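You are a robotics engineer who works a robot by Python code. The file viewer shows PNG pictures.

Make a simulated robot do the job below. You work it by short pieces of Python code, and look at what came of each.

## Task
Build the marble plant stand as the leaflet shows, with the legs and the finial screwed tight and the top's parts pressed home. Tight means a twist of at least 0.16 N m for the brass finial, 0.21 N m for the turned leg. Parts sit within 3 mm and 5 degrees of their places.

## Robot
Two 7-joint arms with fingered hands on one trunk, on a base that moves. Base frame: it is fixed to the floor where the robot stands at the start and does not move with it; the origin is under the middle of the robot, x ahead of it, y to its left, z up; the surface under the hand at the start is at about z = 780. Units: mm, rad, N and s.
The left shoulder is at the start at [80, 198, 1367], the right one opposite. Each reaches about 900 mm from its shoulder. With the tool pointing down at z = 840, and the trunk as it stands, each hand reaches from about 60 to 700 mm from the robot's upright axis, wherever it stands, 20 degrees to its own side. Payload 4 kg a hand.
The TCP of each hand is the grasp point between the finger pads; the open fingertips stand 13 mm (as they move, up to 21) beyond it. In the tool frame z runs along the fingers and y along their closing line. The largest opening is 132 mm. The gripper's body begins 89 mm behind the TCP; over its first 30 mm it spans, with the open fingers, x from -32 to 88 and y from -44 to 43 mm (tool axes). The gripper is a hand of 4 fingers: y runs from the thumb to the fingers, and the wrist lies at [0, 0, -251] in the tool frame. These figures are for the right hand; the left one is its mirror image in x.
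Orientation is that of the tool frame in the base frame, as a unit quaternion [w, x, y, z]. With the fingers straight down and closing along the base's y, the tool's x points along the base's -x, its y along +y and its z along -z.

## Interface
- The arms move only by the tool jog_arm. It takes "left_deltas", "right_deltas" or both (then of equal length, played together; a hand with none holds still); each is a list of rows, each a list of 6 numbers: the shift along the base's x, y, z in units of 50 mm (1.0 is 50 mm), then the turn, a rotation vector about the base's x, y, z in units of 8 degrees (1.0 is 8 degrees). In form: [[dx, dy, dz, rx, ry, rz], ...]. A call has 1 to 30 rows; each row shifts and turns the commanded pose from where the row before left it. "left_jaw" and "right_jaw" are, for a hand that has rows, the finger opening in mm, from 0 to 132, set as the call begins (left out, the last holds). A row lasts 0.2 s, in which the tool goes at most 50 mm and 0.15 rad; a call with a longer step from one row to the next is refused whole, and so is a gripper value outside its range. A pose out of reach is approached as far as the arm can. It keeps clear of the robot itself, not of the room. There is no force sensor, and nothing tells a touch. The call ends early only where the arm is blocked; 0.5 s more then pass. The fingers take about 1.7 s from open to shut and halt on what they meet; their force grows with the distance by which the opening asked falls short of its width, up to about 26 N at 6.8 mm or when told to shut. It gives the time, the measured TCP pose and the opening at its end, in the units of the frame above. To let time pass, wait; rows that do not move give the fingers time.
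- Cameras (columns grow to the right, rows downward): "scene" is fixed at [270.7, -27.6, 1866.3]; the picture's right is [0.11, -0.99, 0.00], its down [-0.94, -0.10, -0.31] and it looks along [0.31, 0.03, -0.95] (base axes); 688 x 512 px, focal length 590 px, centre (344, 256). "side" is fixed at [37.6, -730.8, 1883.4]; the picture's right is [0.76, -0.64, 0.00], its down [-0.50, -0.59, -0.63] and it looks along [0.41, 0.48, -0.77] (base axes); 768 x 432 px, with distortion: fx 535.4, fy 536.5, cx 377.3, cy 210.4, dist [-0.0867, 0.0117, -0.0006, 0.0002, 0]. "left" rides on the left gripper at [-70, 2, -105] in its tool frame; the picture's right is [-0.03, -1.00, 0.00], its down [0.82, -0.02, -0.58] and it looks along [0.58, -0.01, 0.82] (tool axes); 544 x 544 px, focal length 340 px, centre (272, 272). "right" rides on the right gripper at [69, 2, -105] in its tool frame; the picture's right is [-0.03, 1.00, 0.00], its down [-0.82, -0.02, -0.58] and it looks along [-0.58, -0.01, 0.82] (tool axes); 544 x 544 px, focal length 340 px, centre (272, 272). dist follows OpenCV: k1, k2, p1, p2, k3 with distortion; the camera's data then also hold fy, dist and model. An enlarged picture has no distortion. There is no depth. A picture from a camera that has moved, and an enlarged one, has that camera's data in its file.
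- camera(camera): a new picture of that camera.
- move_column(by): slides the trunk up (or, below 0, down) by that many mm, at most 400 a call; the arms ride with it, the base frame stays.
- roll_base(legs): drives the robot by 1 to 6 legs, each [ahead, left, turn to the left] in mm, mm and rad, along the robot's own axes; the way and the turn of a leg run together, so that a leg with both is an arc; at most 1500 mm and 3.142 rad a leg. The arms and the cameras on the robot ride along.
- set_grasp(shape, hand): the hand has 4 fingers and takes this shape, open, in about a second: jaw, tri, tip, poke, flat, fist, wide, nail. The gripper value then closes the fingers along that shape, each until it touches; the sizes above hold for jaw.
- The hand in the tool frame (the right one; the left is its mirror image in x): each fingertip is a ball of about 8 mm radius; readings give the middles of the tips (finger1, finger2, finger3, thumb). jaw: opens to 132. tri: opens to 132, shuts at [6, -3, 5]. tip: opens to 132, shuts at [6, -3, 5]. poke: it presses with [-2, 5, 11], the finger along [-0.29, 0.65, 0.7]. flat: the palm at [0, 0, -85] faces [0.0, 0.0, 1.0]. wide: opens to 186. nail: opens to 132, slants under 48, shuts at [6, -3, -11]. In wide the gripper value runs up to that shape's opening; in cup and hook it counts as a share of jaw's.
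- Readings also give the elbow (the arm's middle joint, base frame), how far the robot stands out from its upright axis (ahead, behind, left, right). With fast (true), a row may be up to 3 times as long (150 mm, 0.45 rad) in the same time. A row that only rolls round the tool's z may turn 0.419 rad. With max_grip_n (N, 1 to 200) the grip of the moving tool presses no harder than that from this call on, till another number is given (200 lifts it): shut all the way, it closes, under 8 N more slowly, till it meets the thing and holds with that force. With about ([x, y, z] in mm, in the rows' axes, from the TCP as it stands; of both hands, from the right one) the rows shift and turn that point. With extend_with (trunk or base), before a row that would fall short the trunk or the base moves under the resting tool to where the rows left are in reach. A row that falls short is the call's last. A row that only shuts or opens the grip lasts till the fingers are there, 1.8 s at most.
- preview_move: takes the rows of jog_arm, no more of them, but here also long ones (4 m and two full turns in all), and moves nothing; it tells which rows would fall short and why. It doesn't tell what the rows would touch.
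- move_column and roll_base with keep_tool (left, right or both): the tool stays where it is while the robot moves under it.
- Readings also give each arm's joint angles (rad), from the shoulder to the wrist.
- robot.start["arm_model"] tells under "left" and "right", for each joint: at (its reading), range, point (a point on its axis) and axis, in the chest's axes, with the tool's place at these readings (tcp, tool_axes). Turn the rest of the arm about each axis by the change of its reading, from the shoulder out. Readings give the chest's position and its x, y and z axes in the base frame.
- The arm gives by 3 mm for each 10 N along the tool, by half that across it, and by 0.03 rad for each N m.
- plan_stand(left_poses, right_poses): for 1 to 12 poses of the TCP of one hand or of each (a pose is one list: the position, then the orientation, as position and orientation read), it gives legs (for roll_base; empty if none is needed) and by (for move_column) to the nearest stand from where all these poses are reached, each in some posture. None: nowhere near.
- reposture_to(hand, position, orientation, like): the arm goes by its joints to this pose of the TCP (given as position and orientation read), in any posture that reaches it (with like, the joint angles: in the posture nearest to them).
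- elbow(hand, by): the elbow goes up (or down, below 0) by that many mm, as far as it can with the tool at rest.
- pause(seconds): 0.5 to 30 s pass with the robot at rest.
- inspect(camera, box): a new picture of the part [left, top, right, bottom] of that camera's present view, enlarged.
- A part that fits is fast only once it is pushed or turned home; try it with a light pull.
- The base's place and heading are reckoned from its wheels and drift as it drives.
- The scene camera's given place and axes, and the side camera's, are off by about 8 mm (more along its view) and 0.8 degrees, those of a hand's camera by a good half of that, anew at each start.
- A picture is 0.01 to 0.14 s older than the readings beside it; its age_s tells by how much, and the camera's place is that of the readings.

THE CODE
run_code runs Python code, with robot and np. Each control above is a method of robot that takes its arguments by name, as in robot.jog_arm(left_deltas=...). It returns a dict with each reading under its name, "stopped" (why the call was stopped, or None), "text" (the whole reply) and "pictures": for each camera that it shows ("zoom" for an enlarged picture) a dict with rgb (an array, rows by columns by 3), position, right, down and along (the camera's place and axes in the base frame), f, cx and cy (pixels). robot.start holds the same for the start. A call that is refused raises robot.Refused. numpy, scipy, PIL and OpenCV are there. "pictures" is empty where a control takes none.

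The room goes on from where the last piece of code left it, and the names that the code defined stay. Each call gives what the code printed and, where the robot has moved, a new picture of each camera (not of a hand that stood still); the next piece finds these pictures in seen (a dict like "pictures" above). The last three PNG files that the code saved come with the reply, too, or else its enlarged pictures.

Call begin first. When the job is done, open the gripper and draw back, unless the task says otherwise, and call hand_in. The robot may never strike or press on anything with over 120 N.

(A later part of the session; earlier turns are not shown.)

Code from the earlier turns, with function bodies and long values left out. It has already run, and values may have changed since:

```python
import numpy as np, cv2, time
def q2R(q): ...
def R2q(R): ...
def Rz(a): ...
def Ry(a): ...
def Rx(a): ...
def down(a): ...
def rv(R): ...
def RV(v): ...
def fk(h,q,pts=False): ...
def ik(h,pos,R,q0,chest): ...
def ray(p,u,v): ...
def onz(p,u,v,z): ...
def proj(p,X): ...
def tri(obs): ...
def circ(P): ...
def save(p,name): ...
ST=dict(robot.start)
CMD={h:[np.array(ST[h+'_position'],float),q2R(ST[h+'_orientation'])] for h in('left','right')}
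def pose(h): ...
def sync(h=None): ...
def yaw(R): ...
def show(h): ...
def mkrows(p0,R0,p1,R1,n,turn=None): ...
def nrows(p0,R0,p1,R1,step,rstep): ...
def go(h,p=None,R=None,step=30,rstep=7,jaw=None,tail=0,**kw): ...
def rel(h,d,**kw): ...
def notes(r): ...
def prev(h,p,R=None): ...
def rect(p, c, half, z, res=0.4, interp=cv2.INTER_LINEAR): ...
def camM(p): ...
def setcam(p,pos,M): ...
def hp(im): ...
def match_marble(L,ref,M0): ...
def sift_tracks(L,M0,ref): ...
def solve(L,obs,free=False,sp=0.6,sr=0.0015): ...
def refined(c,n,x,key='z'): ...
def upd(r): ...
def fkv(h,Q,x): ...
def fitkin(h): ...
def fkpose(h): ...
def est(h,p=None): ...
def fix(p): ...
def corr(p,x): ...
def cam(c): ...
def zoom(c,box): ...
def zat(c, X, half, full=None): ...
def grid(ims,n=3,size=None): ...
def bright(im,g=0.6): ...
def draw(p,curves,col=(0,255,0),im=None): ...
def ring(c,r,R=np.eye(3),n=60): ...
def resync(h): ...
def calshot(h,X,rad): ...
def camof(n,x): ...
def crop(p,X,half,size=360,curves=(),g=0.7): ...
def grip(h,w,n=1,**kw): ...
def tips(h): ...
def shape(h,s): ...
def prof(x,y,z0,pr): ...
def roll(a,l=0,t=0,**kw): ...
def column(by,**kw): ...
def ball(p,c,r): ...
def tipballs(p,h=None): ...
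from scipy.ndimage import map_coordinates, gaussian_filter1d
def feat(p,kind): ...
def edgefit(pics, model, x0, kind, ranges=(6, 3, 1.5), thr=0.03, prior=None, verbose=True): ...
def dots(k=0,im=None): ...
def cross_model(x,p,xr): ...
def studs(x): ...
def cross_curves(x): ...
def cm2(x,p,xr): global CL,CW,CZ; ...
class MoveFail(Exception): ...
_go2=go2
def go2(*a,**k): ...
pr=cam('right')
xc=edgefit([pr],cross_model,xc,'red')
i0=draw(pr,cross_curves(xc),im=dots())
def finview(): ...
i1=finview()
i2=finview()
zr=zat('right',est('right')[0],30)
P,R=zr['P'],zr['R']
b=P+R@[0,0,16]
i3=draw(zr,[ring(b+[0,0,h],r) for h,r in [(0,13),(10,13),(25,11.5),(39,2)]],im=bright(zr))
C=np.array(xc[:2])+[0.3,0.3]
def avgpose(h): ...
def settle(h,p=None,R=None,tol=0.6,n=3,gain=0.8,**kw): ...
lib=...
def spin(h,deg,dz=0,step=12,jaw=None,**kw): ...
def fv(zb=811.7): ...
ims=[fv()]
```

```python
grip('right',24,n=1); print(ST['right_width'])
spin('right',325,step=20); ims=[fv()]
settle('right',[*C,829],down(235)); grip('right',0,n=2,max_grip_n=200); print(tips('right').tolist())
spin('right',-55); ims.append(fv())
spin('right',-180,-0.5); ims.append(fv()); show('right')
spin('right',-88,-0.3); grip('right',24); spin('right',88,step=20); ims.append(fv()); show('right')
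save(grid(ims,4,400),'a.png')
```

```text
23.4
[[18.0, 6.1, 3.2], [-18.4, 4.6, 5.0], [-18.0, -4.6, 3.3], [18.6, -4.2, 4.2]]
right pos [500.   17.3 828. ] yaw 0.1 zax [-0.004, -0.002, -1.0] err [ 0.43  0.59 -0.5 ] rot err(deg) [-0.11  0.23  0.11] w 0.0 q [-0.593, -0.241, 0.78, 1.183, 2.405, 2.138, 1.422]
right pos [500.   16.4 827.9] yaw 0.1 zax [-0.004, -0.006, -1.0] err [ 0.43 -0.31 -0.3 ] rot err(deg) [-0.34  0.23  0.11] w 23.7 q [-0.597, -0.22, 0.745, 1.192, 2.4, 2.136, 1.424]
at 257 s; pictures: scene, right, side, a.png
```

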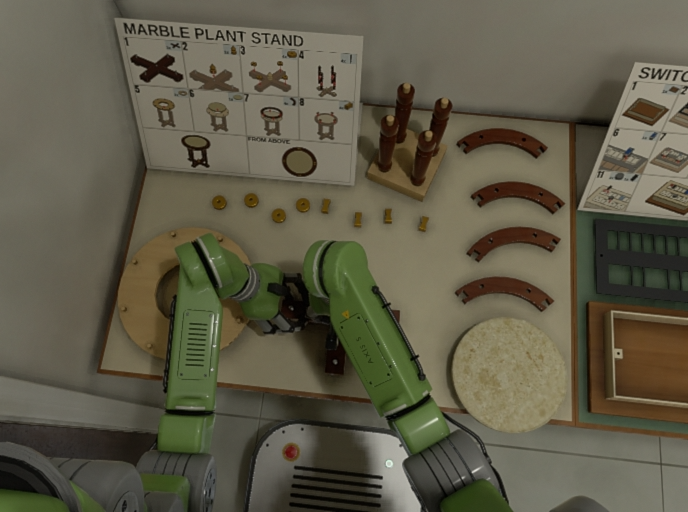

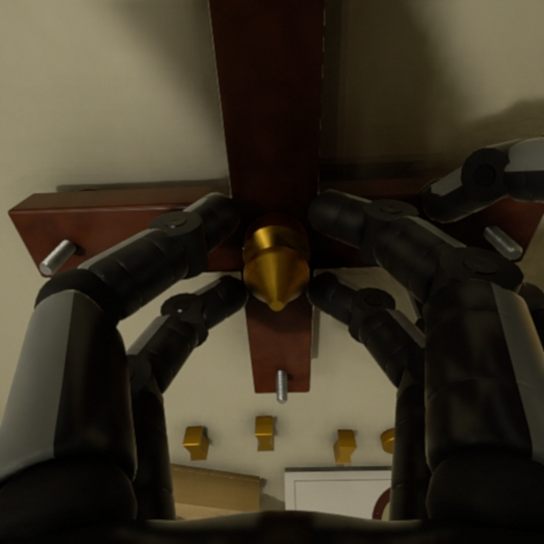

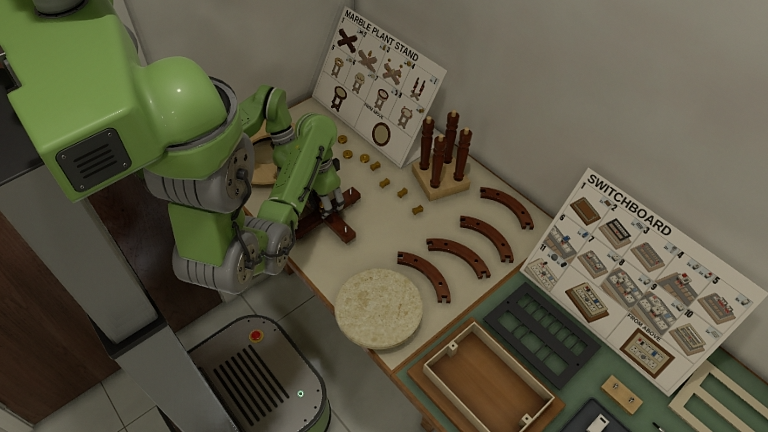

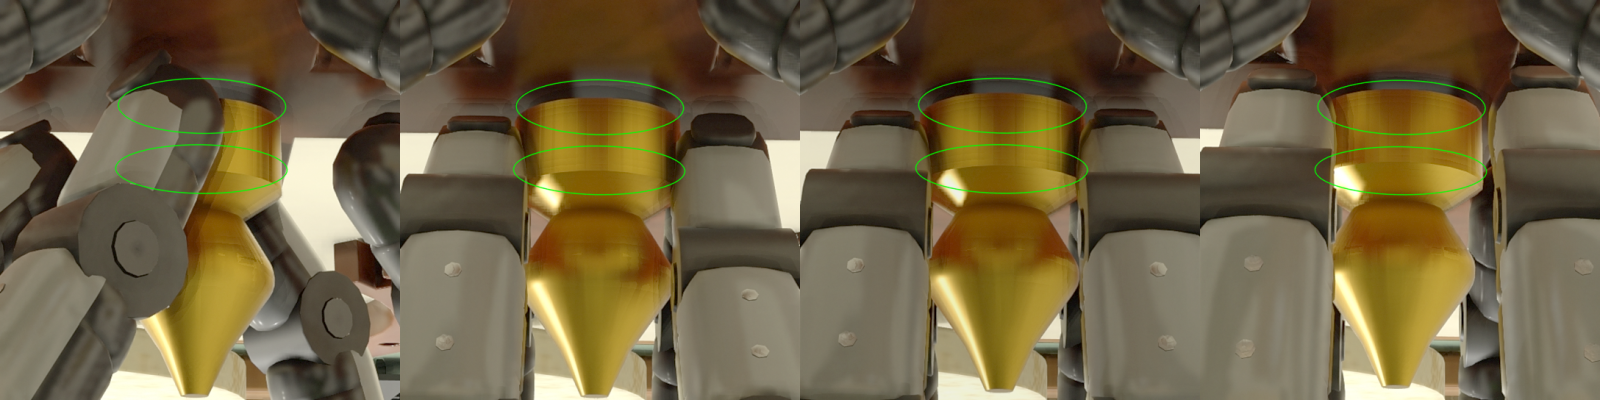

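```python
pl=cam('left'); u,v=proj(pl,[*C,829])[0]; BOX=[int(u-46),int(v-46),int(u+46),int(v+46)]
def fh():
    z=zoom('left',BOX); F=feat(z,'yel'); u0=int(proj(z,[*C,835])[0][0]); col=F[:,u0-8:u0+8].mean(1); g=gaussian_filter1d(col,1.5,order=1)
    top=np.argmin(g[420:])+420; bot=np.argmax(g[60:200])+60
    sc=z['f']/((np.r_[C,829]-z['position'])@z['along']); print('tip px',top,'bottom px',bot,'px/mm %.1f'%sc); return bright(z)
ims=[fh()]
for k in range(2):
    spin('right',235,step=20); settle('right',[*C,828.3],down(235)); grip('right',0,n=2)
    spin('right',-323,-0.5); show('right'); grip('right',24); spin('right',88,step=20); ims.append(fh())
save(grid(ims,3),'a.png')
```

```text
tip px 535 bottom px 67 px/mm 10.6
right pos [499.9  17.  826.6] yaw -88.1 zax [0.001, 0.001, -1.0] err [ 0.33  0.29 -1.2 ] rot err(deg) [ 0.08 -0.08 -0.06] w 0.0 q [-0.595, -0.134, 0.541, 1.351, 2.37, 2.187, 2.93]
tip px 525 bottom px 60 px/mm 10.6
right pos [499.1  15.9 826.4] yaw -87.9 zax [-0.003, 0.003, -1.0] err [-0.47 -0.81 -1.4 ] rot err(deg) [0.16 0.16 0.11] w 0.0 q [-0.593, -0.11, 0.487, 1.384, 2.368, 2.199, 2.922]
tip px 515 bottom px 61 px/mm 10.6
at 288 s; pictures: scene, side, a.png
```

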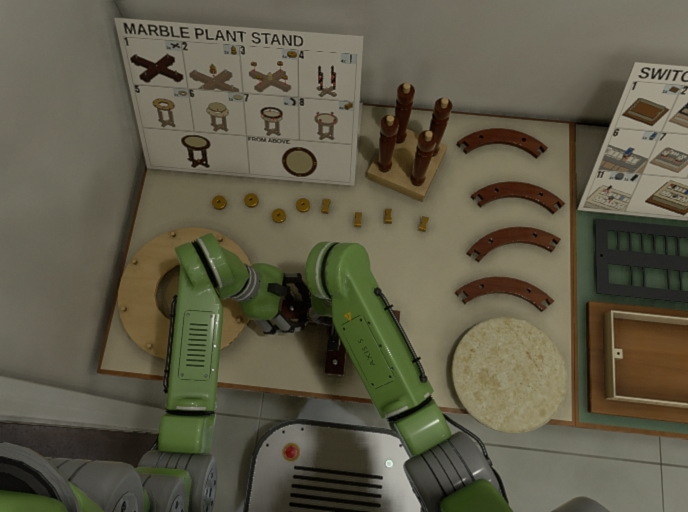

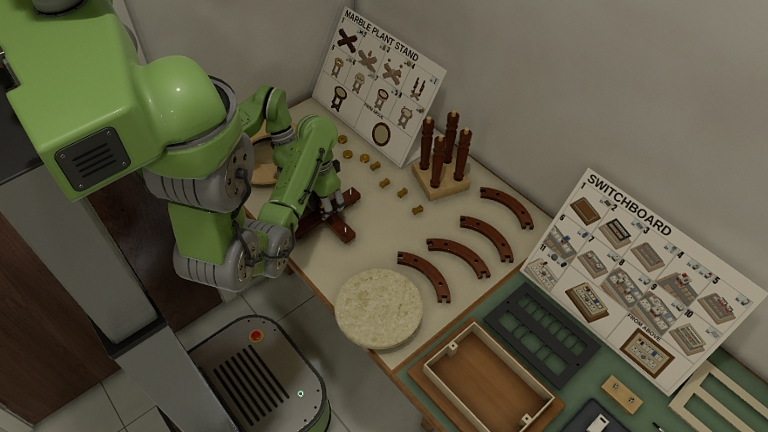

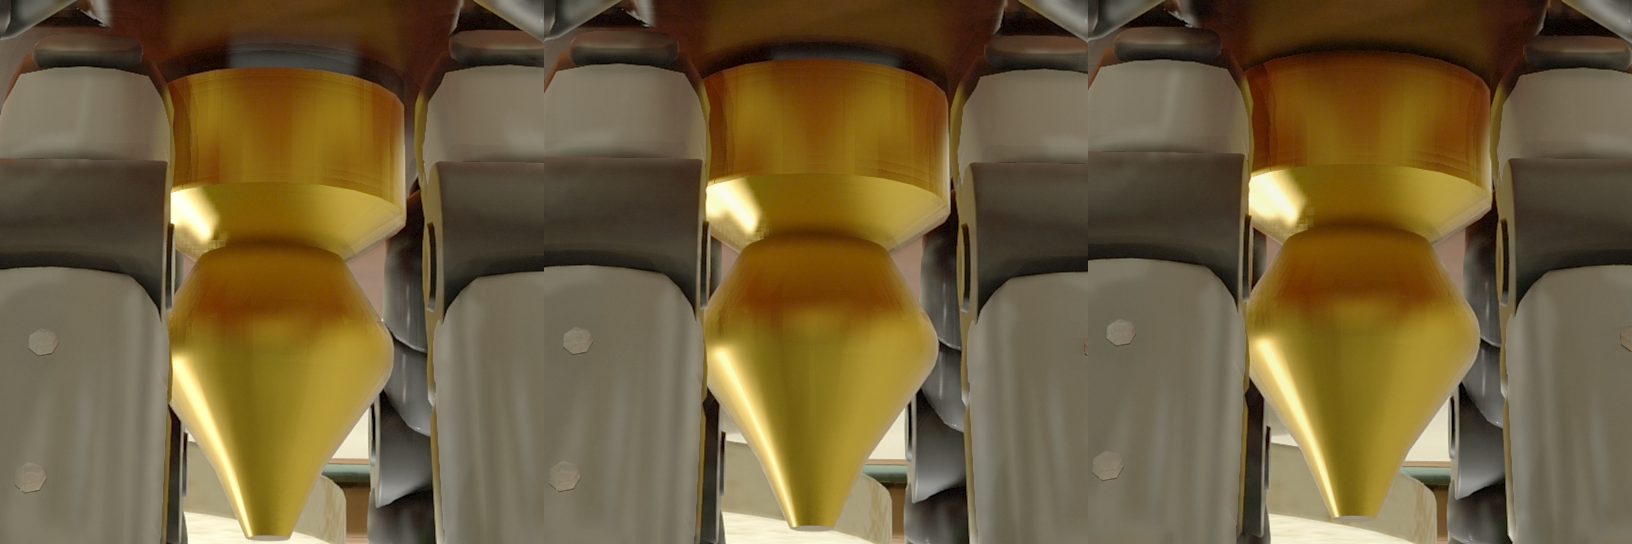

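```python
ims=[ims[-1]]
for k in range(2):
    spin('right',235,step=20); settle('right',[*C,828.0],down(235)); grip('right',0,n=2)
    for j in range(3): spin('right',-323/3); show('right')
    show('left'); grip('right',24); spin('right',88,step=20); ims.append(fh())
save(grid(ims,3),'a.png')
```

```text
right pos [499.   16.8 824.7] yaw 127.3 zax [0.002, -0.001, -1.0] err [-0.57  0.09 -3.3 ] rot err(deg) [-0.05 -0.1  -0.05] w 0.0 q [-0.597, -0.302, 0.908, 1.052, 2.459, 2.033, -0.733]
right pos [499.5  15.5 825.9] yaw 19.8 zax [0.002, -0.002, -1.0] err [-0.07 -1.21 -2.1 ] rot err(deg) [-0.09 -0.13  0.14] w 0.0 q [-0.593, -0.204, 0.682, 1.243, 2.407, 2.129, 1.082]
right pos [498.4  18.  829.7] yaw -88.1 zax [0.004, 0.001, -1.0] err [-1.17  1.29  1.7 ] rot err(deg) [ 0.09 -0.24 -0.06] w 0.0 q [-0.595, -0.105, 0.468, 1.414, 2.356, 2.215, 2.915]
left pos [498.8  98.4 817.1] yaw 89.7 zax [-0.007, -0.457, -0.89] err [ 0.1 -0.4  0.7] rot err(deg) [-0.18 -0.06 -0.24] w 26.8 q [0.049, -0.024, -0.091, 1.848, 2.864, 2.166, -0.728]
tip px 508 bottom px 157 px/mm 10.6
right pos [493.4  15.9 826.9] yaw 127.6 zax [-0.004, -0.0, -1.0] err [-6.17 -0.81 -1.1 ] rot err(deg) [-0.    0.26  0.31] w 0.0 q [-0.595, -0.3, 0.892, 1.065, 2.463, 2.039, -0.745]
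right pos [500.3  15.6 830.3] yaw 19.9 zax [0.008, 0.003, -1.0] err [ 0.73 -1.11  2.3 ] rot err(deg) [ 0.19 -0.43  0.26] w 0.0 q [-0.595, -0.199, 0.67, 1.253, 2.407, 2.128, 1.086]
right pos [500.1  17.3 829.9] yaw -87.9 zax [0.004, 0.004, -1.0] err [0.53 0.59 1.9 ] rot err(deg) [ 0.25 -0.24  0.11] w 0.0 q [-0.595, -0.098, 0.457, 1.412, 2.363, 2.204, 2.922]
left pos [499.9  99.2 816.3] yaw 90.1 zax [-0.001, -0.455, -0.89] err [ 1.2  0.4 -0.1] rot err(deg) [-0.08 -0.2   0.21] w 26.7 q [0.051, -0.002, -0.138, 1.868, 2.873, 2.152, -0.717]
tip px 508 bottom px 158 px/mm 10.6
at 318 s; pictures: scene, side, a.png
```

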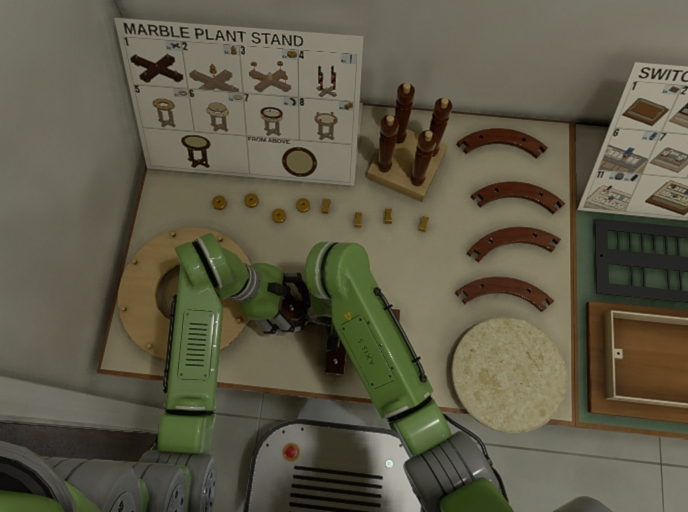

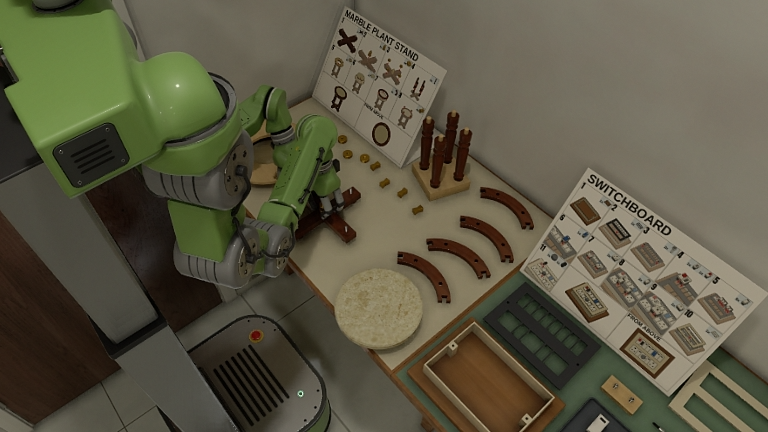

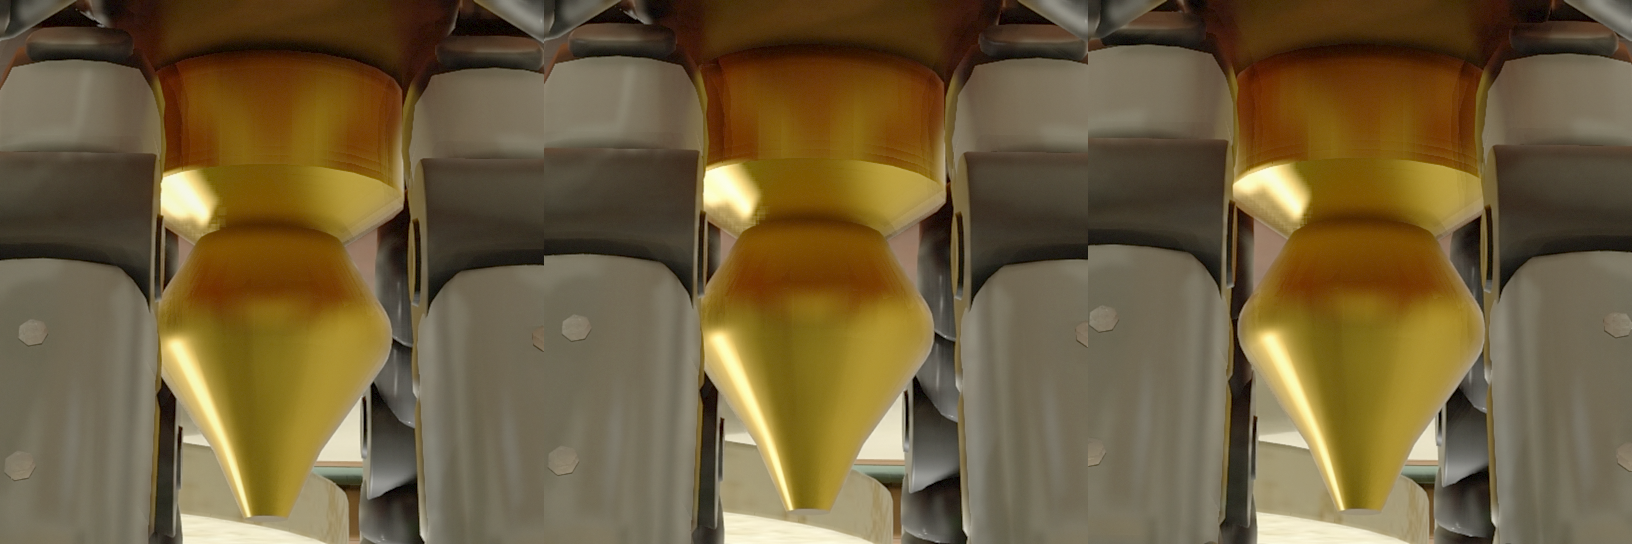

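```python
lib=r'''
def path(h,poses,jaw=None,**kw):
    p0,R0=CMD[h]; rows=[]
    for p,R in poses:
        rows.append([float(a) for a in np.r_[(np.array(p)-p0)/50,np.degrees(rv(R@R0.T))/8]]); p0,R0=np.array(p,float),R
    for i in range(0,len(rows),30):
        a={h+'_deltas':rows[i:i+30]}
        if jaw is not None: a[h+'_jaw']=float(jaw)
        r=upd(robot.jog_arm(**a,**kw)); nt=notes(r)
        if nt: print(nt)
        if r.get('stopped') or 'out of reach' in r['text']: resync(h); raise MoveFail()
    CMD[h]=[p0,R0]
def orbit(h,off,deg,step=6,dz=0,**kw):
    p,R=CMD[h]; c=p+R@np.array(off,float); n=int(np.ceil(abs(deg)/step))
    path(h,[(c-Rz(deg*k/n)@R@np.array(off,float)+[0,0,dz*k/n],Rz(deg*k/n)@R) for k in range(1,n+1)],**kw)
def lag(h):
    P,R=avgpose(h); return np.r_[P-CMD[h][0],np.degrees(rv(R@CMD[h][1].T))]
'''
open('lib15.py','w').write(lib); exec(lib)
print(ST['chest position'],ST['trunk travel left (down, up)'])
pr=cam('right'); xc=edgefit([pr],cross_model,xc,'red'); C=xc[:2].copy()
grip('right',36); rel('right',[0,0,30]); R0=down(110); OFF=[18,0,0]
go('right',np.r_[C,858]-R0@OFF,R0); settle('right',np.r_[C,834]-R0@OFF,R0,step=8)
orbit('right',OFF,20)
ref=[]
for k in range(9): orbit('right',OFF,-12); ref.append(lag('right'))
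orbit('right',OFF,108)
grip('right',0,n=2,max_grip_n=200); print(ST['right_width'],tips('right').tolist())
zr=zat('right',[*C,828],35); ims=[bright(zr),bright(zoom('left',BOX))]
print(np.array(ref)); save(grid(ims),'a.png')
```

```text
[102.0, 0.9, 1366.6] [-775.0, 65.0]
fit [499.94  18.97   1.1 ] n [76] of 120 med 0.29 inl 0.59
9.4 [[18.2, 16.2, 4.8], [-17.8, 5.3, 5.2], [-18.2, -6.4, 4.3], [18.3, -14.2, 5.4]]
[[ 0.54  0.25 -0.44  0.03 -0.13  0.29]
 [ 0.17  0.3  -1.34 -0.05 -0.4   0.15]
 [ 0.14 -0.07 -0.29 -0.21 -0.3   0.18]
 [ 0.89  0.24 -0.01 -0.34 -0.13 -0.04]
 [-0.28 -0.14  0.35 -0.39  0.13  0.17]
 [-0.36 -0.13  0.78 -0.44 -0.07  0.02]
 [ 0.22  0.93  1.6  -0.45  0.16  0.29]
 [ 0.35  0.2  -0.71 -0.45 -0.16  0.18]
 [-0.41 -0.25 -0.09 -0.26  0.12  0.25]]
at 341 s; pictures: scene, right, side, a.png
```

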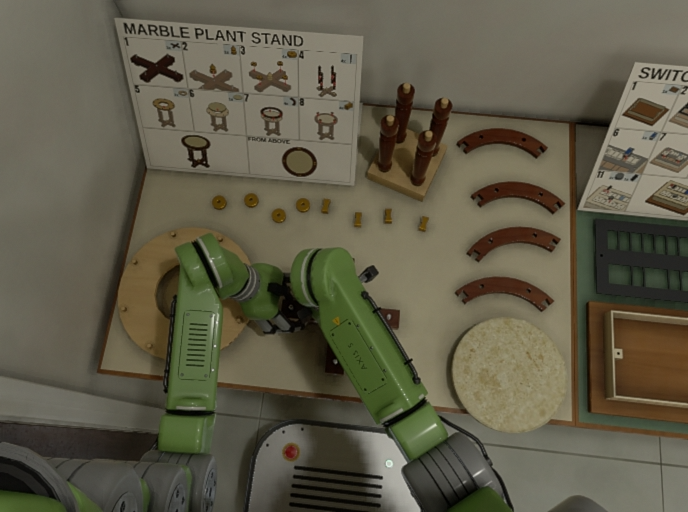

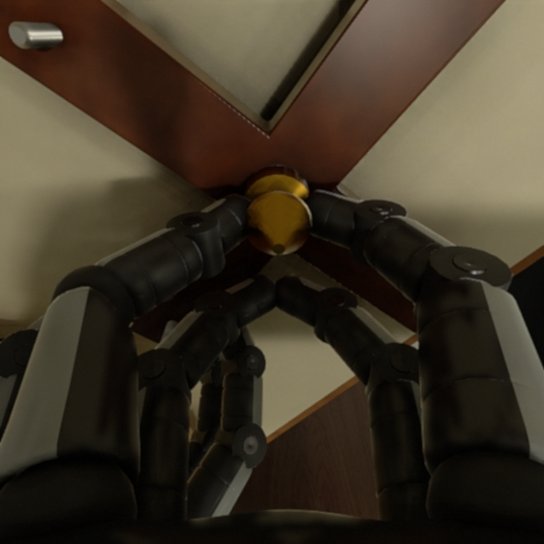

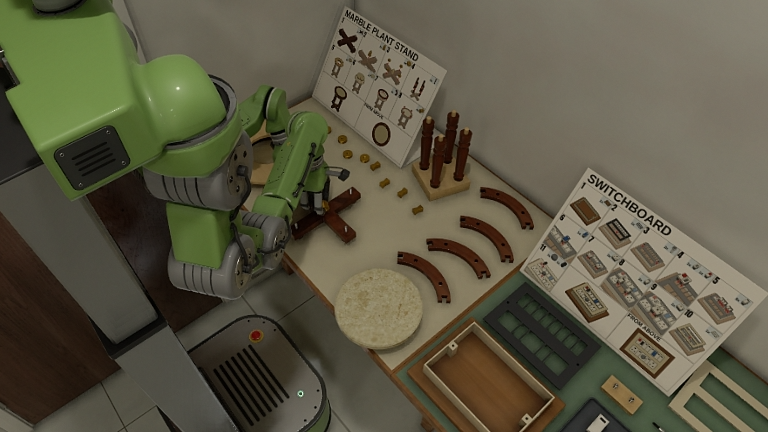

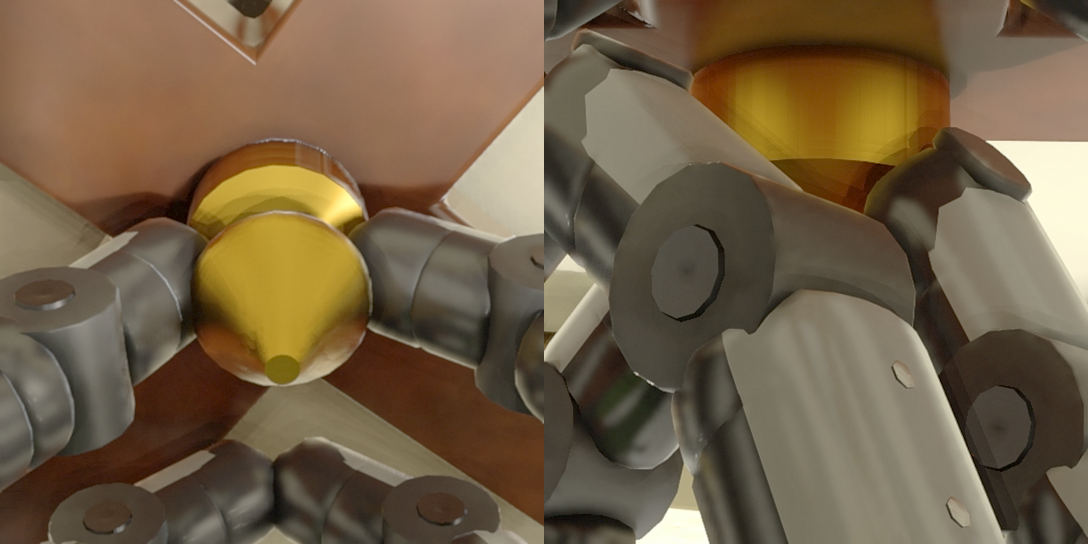

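```python
X=onz(zr,282,369,811.7+39); print('finial tip',X,'in tool',zr['R'].T@(X-zr['P']),'C',C)
T=[]
for k in range(9):
    orbit('right',OFF,-12); T.append(lag('right')); print(T[-1]-ref[k],ST['right_width'],tips('right')[[0,3]].tolist(),'left',lag('left'))
print((np.array(T)-np.array(ref)).mean(0))
zr=zat('right',[*C,828],35); ims=[bright(zr),bright(zoom('left',BOX))]; save(grid(ims),'a.png')
```

```text
finial tip [498.71  19.09 850.7 ] in tool [ 17.21   1.16 -16.42] C [499.94  18.97]
[-0.17 -0.64  1.14 -0.45 -0.29 -0.09] 9.0 [[18.2, 16.2, 4.8], [18.3, -14.2, 5.4]] left [ 0.15  0.49  0.07 -0.09  0.01  0.19]
[ 0.5  -0.72  1.51 -0.58  0.23  0.33] 8.3 [[18.4, 15.8, 3.9], [18.5, -12.8, 4.8]] left [ 0.17  0.65 -0.04 -0.04 -0.01  0.17]
[ 0.46 -0.74  0.32 -0.08  0.48  0.17] 8.4 [[17.8, 14.8, 3.9], [17.4, -12.2, 3.7]] left [ 0.34  0.97 -0.1  -0.12  0.01  0.15]
[-0.64 -1.44 -0.17 -0.1   0.48  0.84] 8.2 [[17.8, 14.8, 3.9], [16.3, -12.8, 3.6]] left [ 0.22  0.96 -0.17 -0.08  0.03  0.15]
[-0.52 -0.47 -1.02 -0.29  0.15  0.59] 8.2 [[17.4, 15.2, 4.3], [16.3, -12.8, 3.6]] left [-0.16  0.94 -0.33 -0.05  0.02  0.12]
[ 0.63  0.5  -0.96 -0.09  0.71  0.9 ] 8.2 [[17.4, 15.2, 4.3], [16.3, -12.8, 3.6]] left [-0.09  1.01 -0.38 -0.08  0.04  0.15]
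[ 0.67  0.13 -2.15  0.03  0.34  0.01] 8.2 [[18.7, 14.1, 3.7], [16.3, -12.8, 3.6]] left [-0.01  0.77 -0.03 -0.15  0.04  0.07]
[-0.08  0.69  0.86  0.54  0.71  0.56] 8.2 [[18.7, 14.1, 3.7], [16.3, -12.8, 3.6]] left [-0.23 -0.05 -0.38 -0.2   0.07 -0.38]
[ 1.65  0.64 -0.21  0.23  0.28  0.18] 7.9 [[18.7, 14.1, 3.7], [16.3, -11.9, 3.7]] left [ 0.13 -0.31  0.08 -0.19  0.03 -0.64]
[ 0.28 -0.23 -0.08 -0.09  0.34  0.39]
at 349 s; pictures: scene, right, side, a.png
```

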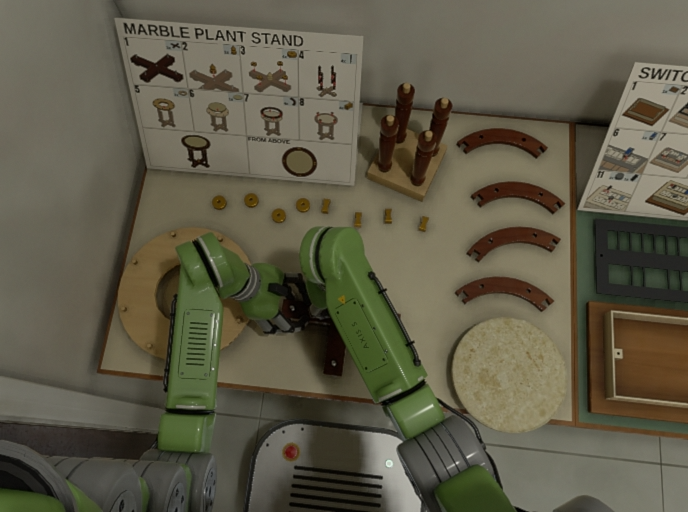

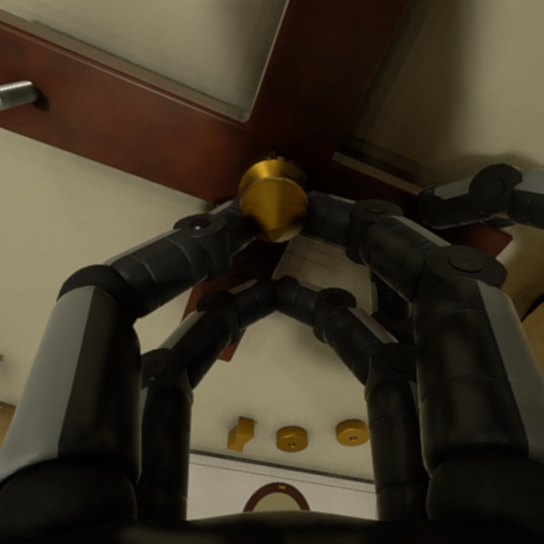

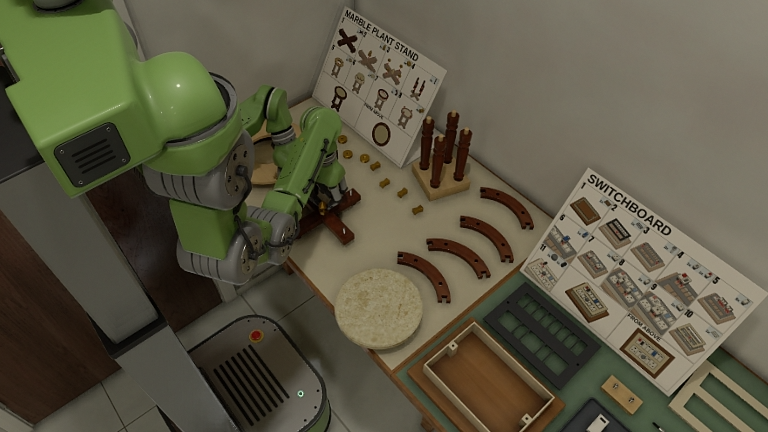

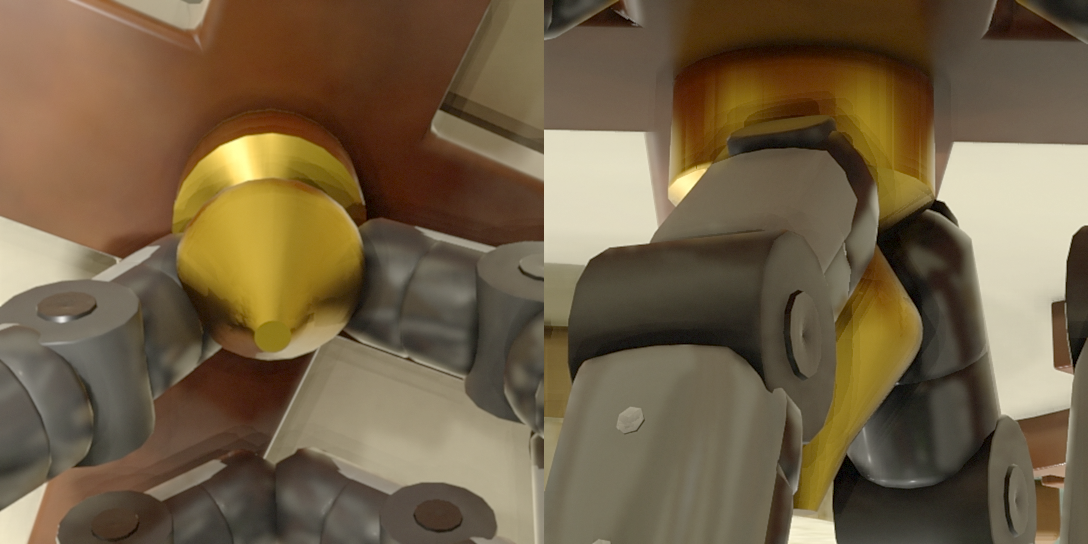

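```python
grip('right',36); zr=zat('right',[*C,835],35)
def brass_circle(pics,c,r,z,half=None):
    a=np.linspace(0,2*np.pi,48,endpoint=False); N=np.c_[np.cos(a),np.sin(a),0*a]; Tn=np.c_[-np.sin(a),np.cos(a),0*a]
    return edgefit(pics,lambda x,p,xr:(np.r_[x[:2],z]+r*N,N,Tn),c,'yel',ranges=(4,2,1),thr=.015)
pr=cam('right'); xc=edgefit([pr],cross_model,xc,'red'); print(lag('left'))
Cn=brass_circle([zr],C,11.3,811.7+23.5)
save(grid([draw(zr,[ring([*Cn,835.2],11.3),ring([*xc[:2],850.7],2)],im=dots()),draw(pr,cross_curves(xc),im=bright(pr))]),'a.png')
```

```text
fit [496.96  17.28  -1.42] n [54] of 88 med 0.19 inl 0.83
[-0.22 -0.27 -0.65 -0.15  0.09 -0.59]
fit [497.33  17.77] n [46] of 48 med 0.12 inl 0.85
at 350 s; pictures: scene, right, side, a.png
```

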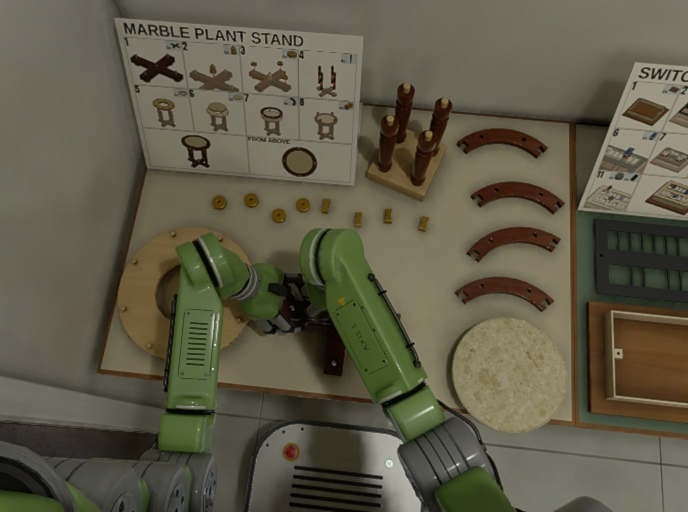

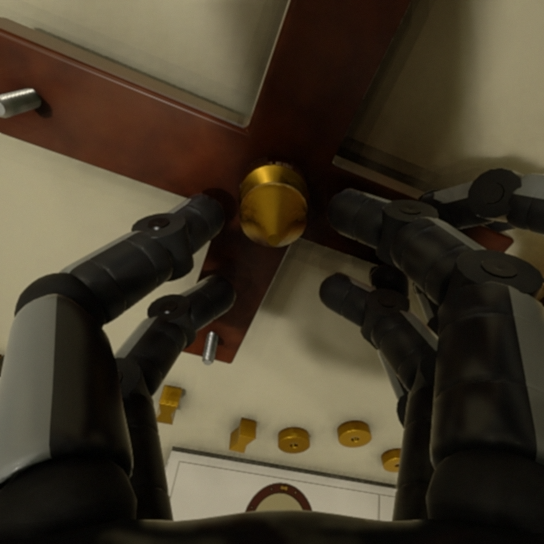

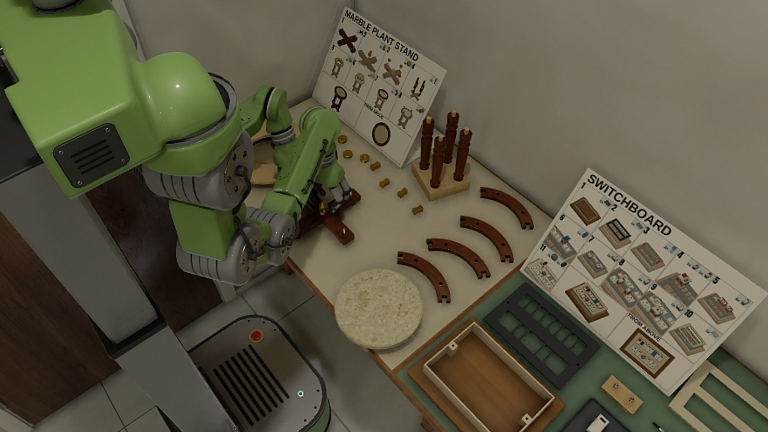

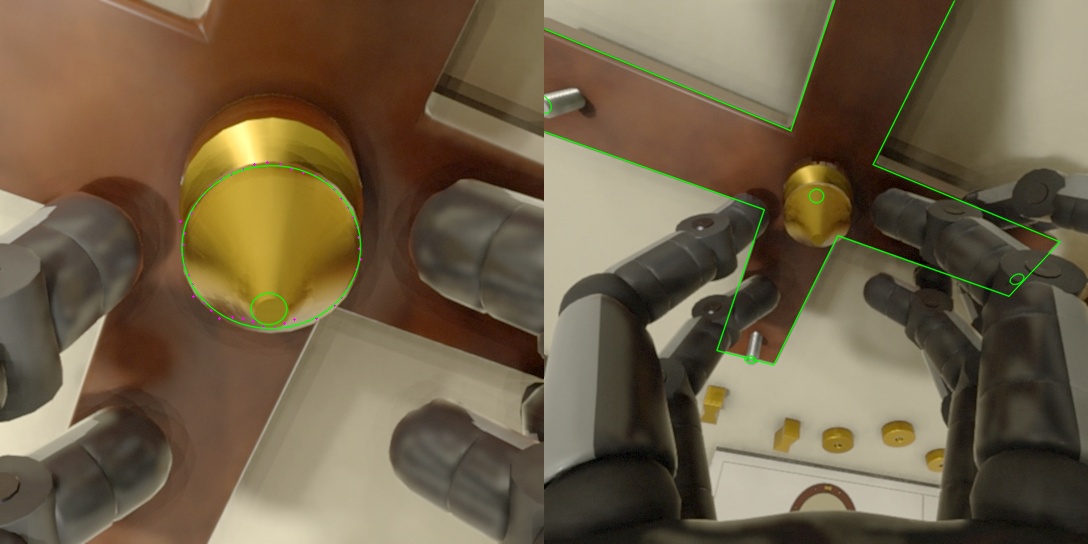

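```python
C=(xc[:2]+Cn)/2
def twist_test(h,C,z,y0,n,dstep,wopen,OFF):
    R0=down(y0-8); settle(h,np.r_[C,z]-R0@OFF,R0,step=8); orbit(h,OFF,14); orbit(h,OFF,-6)
    ref=[]
    for k in range(n): orbit(h,OFF,-dstep); ref.append(lag(h))
    orbit(h,OFF,n*dstep+6); orbit(h,OFF,-6)
    grip(h,0,n=2,max_grip_n=200); print('grip',ST[h+'_width'],tips(h).tolist(),lag(h))
    T=[]
    for k in range(n):
        orbit(h,OFF,-dstep); T.append(lag(h)); d=T[-1]-ref[k]; r=CMD[h][1]@-np.array(OFF,float)
        M=np.radians(d[5])/0.03+(r[0]*d[1]-r[1]*d[0])/0.15/1000
        print(d,'M %.2f'%M,ST[h+'_width'],tips(h)[[0,3]].tolist())
    return np.array(T)-np.array(ref)
d=twist_test('right',C,828.8,68,7,6,36,OFF); print(d.mean(0),lag('left'))
zr=zat('right',[*C,828],35); ims=[bright(zr),bright(zoom('left',BOX))]; save(grid(ims),'a.png')
```

```text
grip 14.9 [[18.5, 21.2, 6.2], [-17.4, 8.9, 5.7], [-17.5, -6.3, 4.8], [19.1, -19.3, 4.6]] [-0.05  0.56  0.17  0.24  0.16  0.04]
[ 0.21  1.49  4.21  0.44 -0.31  0.26] M 0.21 12.7 [[18.3, 15.5, 3.4], [17.0, -13.4, 2.9]]
[-1.02  0.7   4.53  0.26  0.16  0.15] M 0.24 12.7 [[18.3, 15.5, 3.4], [17.1, -13.4, 3.0]]
[ 0.37  0.29  4.31  0.53  0.22 -0.11] M -0.07 12.6 [[18.4, 14.8, 3.6], [17.1, -13.4, 3.0]]
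[1.82 3.17 4.64 0.62 0.03 0.19] M 0.23 12.6 [[18.4, 14.8, 3.6], [17.1, -13.4, 3.0]]
[0.71 3.12 3.6  0.69 0.78 0.57] M 0.57 12.4 [[18.4, 14.8, 3.6], [17.1, -13.4, 3.0]]
[1.86 2.54 4.5  0.21 0.34 0.35] M 0.35 11.9 [[18.3, 13.0, 2.8], [17.1, -13.4, 3.0]]
[1.99 2.92 3.34 0.2  0.22 0.36] M 0.42 11.1 [[17.8, 13.7, 2.6], [16.9, -12.0, 2.6]]
[0.85 2.03 4.16 0.42 0.2  0.25] [-0.4  -0.06 -0.24 -0.16  0.02 -0.48]
at 369 s; pictures: scene, right, side, a.png
```

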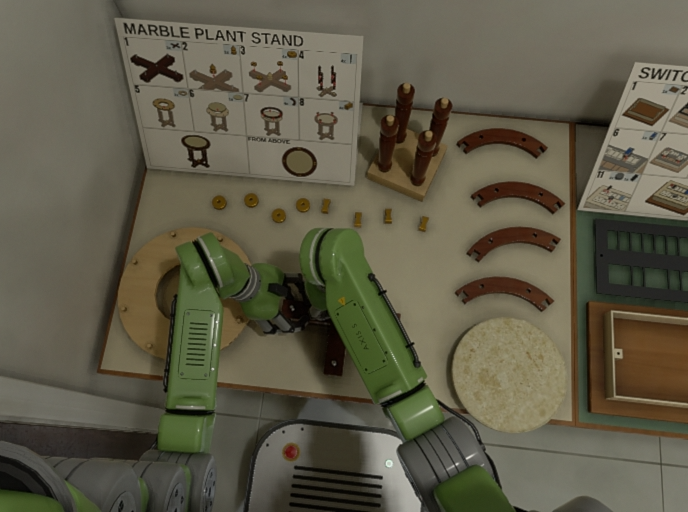

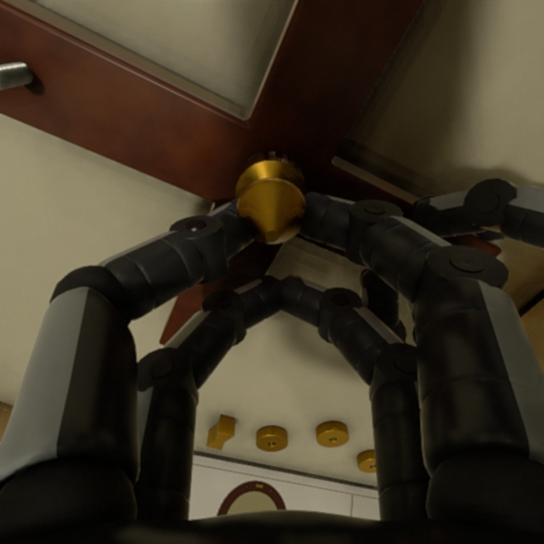

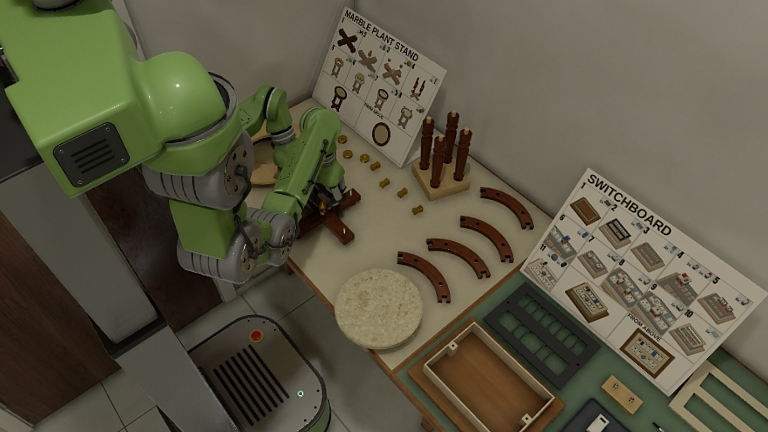

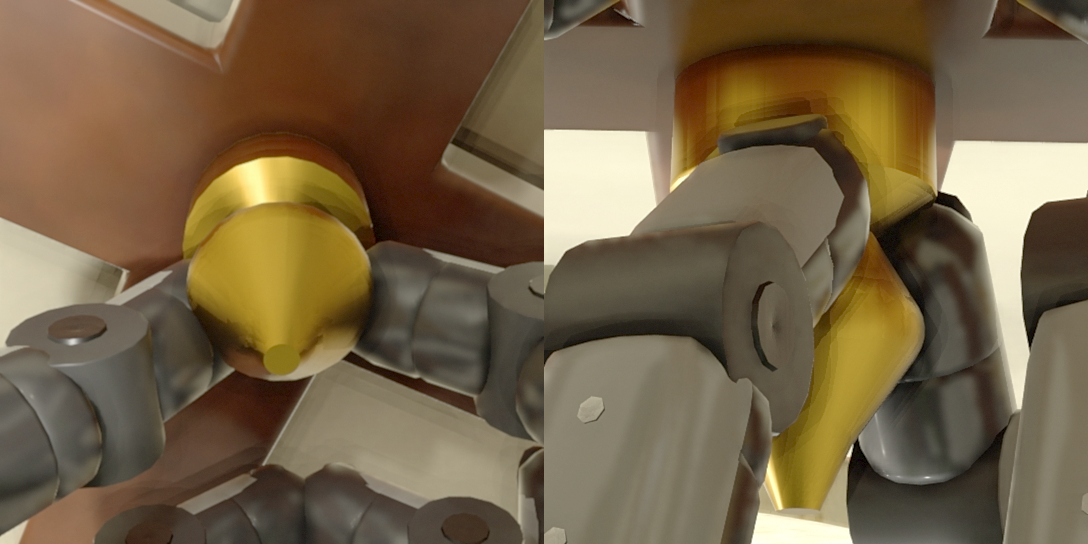

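```python
grip('right',40); rel('right',[0,0,70],step=15)
grip('left',60); rel('left',[0,15,70],step=15)
fitkin('left'); fitkin('right')
RR=Rx(27)@down(90)
go('right',[500,-120,930],down(90),jaw=100); go('right',[500,-170,890],RR)
go('left',[560,150,930],down(180),jaw=30)
WZ=786.5
WS={'w1':[704.2,281.3],'w2':[715.3,219],'w3':[688.8,160.3],'w4':[715.6,116.3]}
settle('left',[*WS['w3'],850],down(212)); show('left')
z=zat('left',[*WS['w3'],WZ],70)
def washer_model(r,z):
    a=np.linspace(0,2*np.pi,48,endpoint=False); N=np.c_[np.cos(a),np.sin(a),0*a]; Tn=np.c_[-np.sin(a),np.cos(a),0*a]
    def m(x,p,xr):
        vis=((p['position']-np.r_[xr[:2],z]-r*N)*N).sum(1)>0
        X=np.r_[x[:2],z-0.4]+r*N; X[vis,2]=z-7.6
        return X,N,Tn
    return m
c=edgefit([z],washer_model(13.6,WZ),WS['w3'],'yel',ranges=(4,2,1)); WS['w3']=c
save(draw(z,[ring([*c,WZ],13.6),ring([*c,WZ],3.5)],im=dots()),'a.png')
S=cam('scene'); D=cam('side'); print('leaflet top',tri([(S,363,37),(D,447,70)]),tri([(S,115,18),(D,347,7)]))
```

```text
left 75 pos res [0.92 0.68 0.98] rot res deg [0.09 0.09 0.07]
right 173 pos res [0.8  0.86 1.13] rot res deg [0.08 0.09 0.08]
left pos [689.2 160.6 850.4] yaw -147.7 zax [0.004, -0.005, -1.0] err [0.4 0.3 0.4] rot err(deg) [-0.3  -0.21  0.3 ] w 29.4 q [-0.07, 0.522, 0.002, 1.187, 2.426, 2.107, 1.485]
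fit [689.23 162.38] n [48] of 48 med 0.22 inl 0.79
leaflet top (array([ 915.78,   21.33, 1043.77]), [1.31, 1.31]) (array([ 924.78,  446.93, 1030.04]), [1.77, 1.77])
at 386 s; pictures: scene, right, left, side, a.png
```

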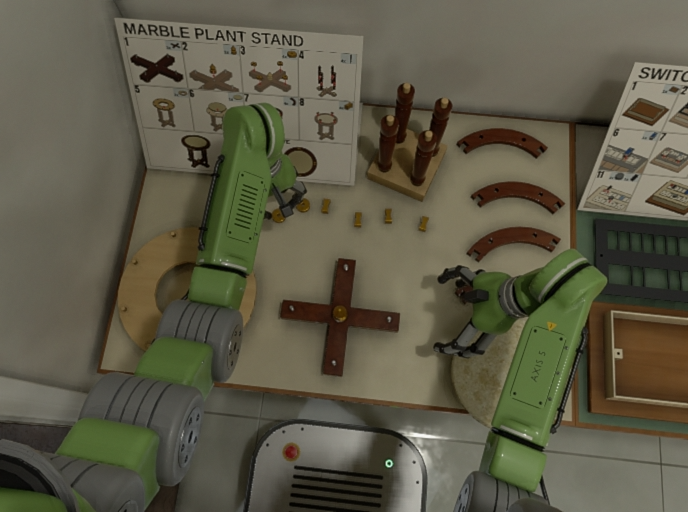

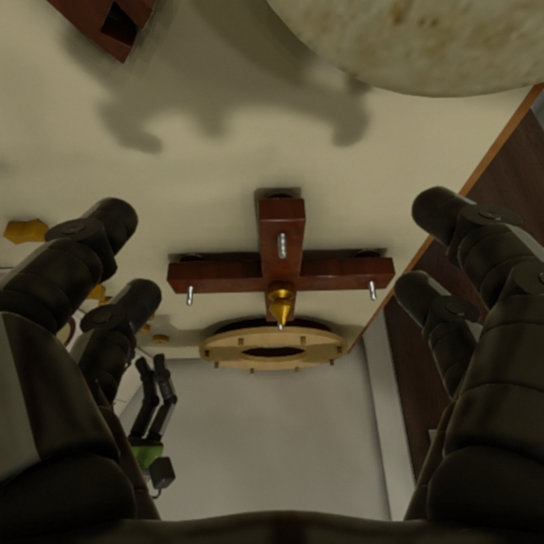

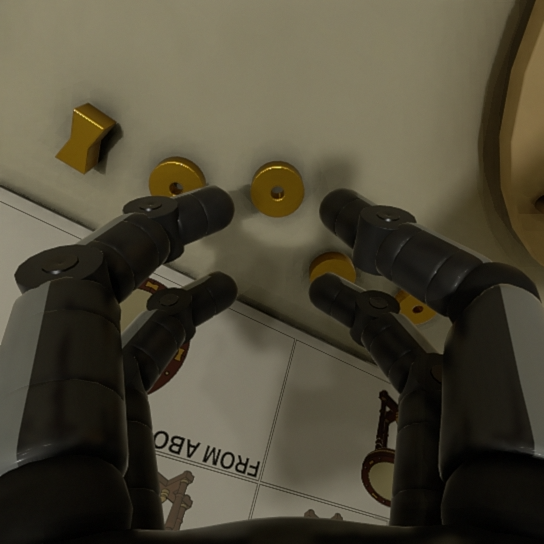

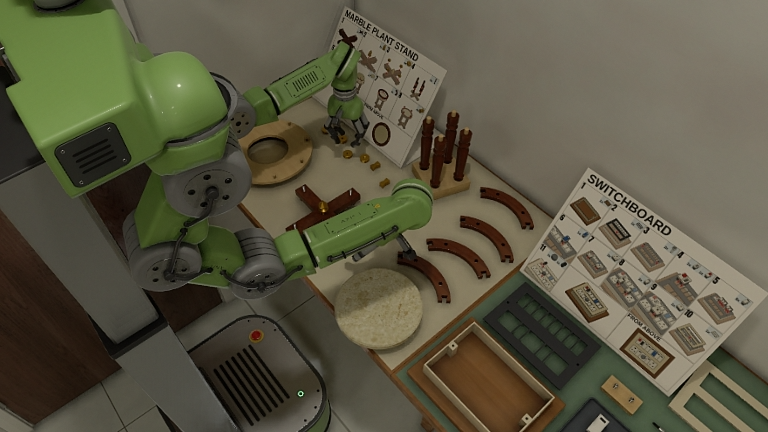

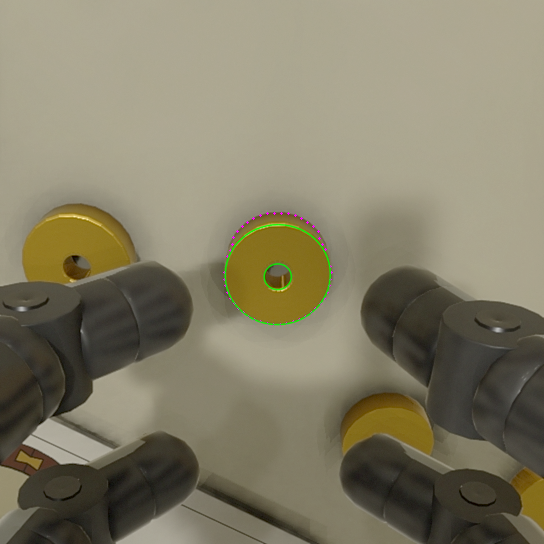

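```python
settle('left',[*c,803],None,step=12)
for i in range(9):
    rel('left',[0,0,-1]); P=avgpose('left')[0]; print(round(CMD['left'][0][2],1),P)
grip('left',0,n=2,max_grip_n=200); print(ST['left_width'],tips('left').tolist(),lag('left'))
z1=zat('left',[*c,WZ],35)
rel('left',[0,0,24],step=6); print(ST['left_width'],tips('left').tolist(),lag('left'))
z2=zat('left',[*c,WZ+24],35); z3=zat('right',[*c,WZ+20],45)
save(grid([bright(z1),bright(z2),bright(z3)]),'a.png')
```

```text
802.0 [689.19 162.56 802.14]
801.0 [689.3  162.48 800.99]
800.0 [689.27 162.4  800.25]
799.0 [689.88 162.24 798.96]
798.0 [689.19 162.42 798.23]
797.0 [690.25 161.98 797.25]
796.0 [689.5  163.09 796.31]
795.0 [689.45 162.27 795.18]
794.0 [689.16 162.37 793.95]
0.2 [[-17.9, 11.6, 5.8], [17.3, 8.2, 5.8], [17.9, -8.5, 5.4], [-18.8, -7.5, 6.3]] [ 0.38 -0.19  1.01 -0.29  0.09 -0.16]
0.2 [[-18.2, 5.2, 2.6], [18.4, 3.9, 2.9], [18.1, -2.3, 2.0], [-20.8, -1.3, 4.8]] [-0.05  0.45  0.52 -0.27  0.03 -0.09]
at 395 s; pictures: scene, left, side, a.png
```

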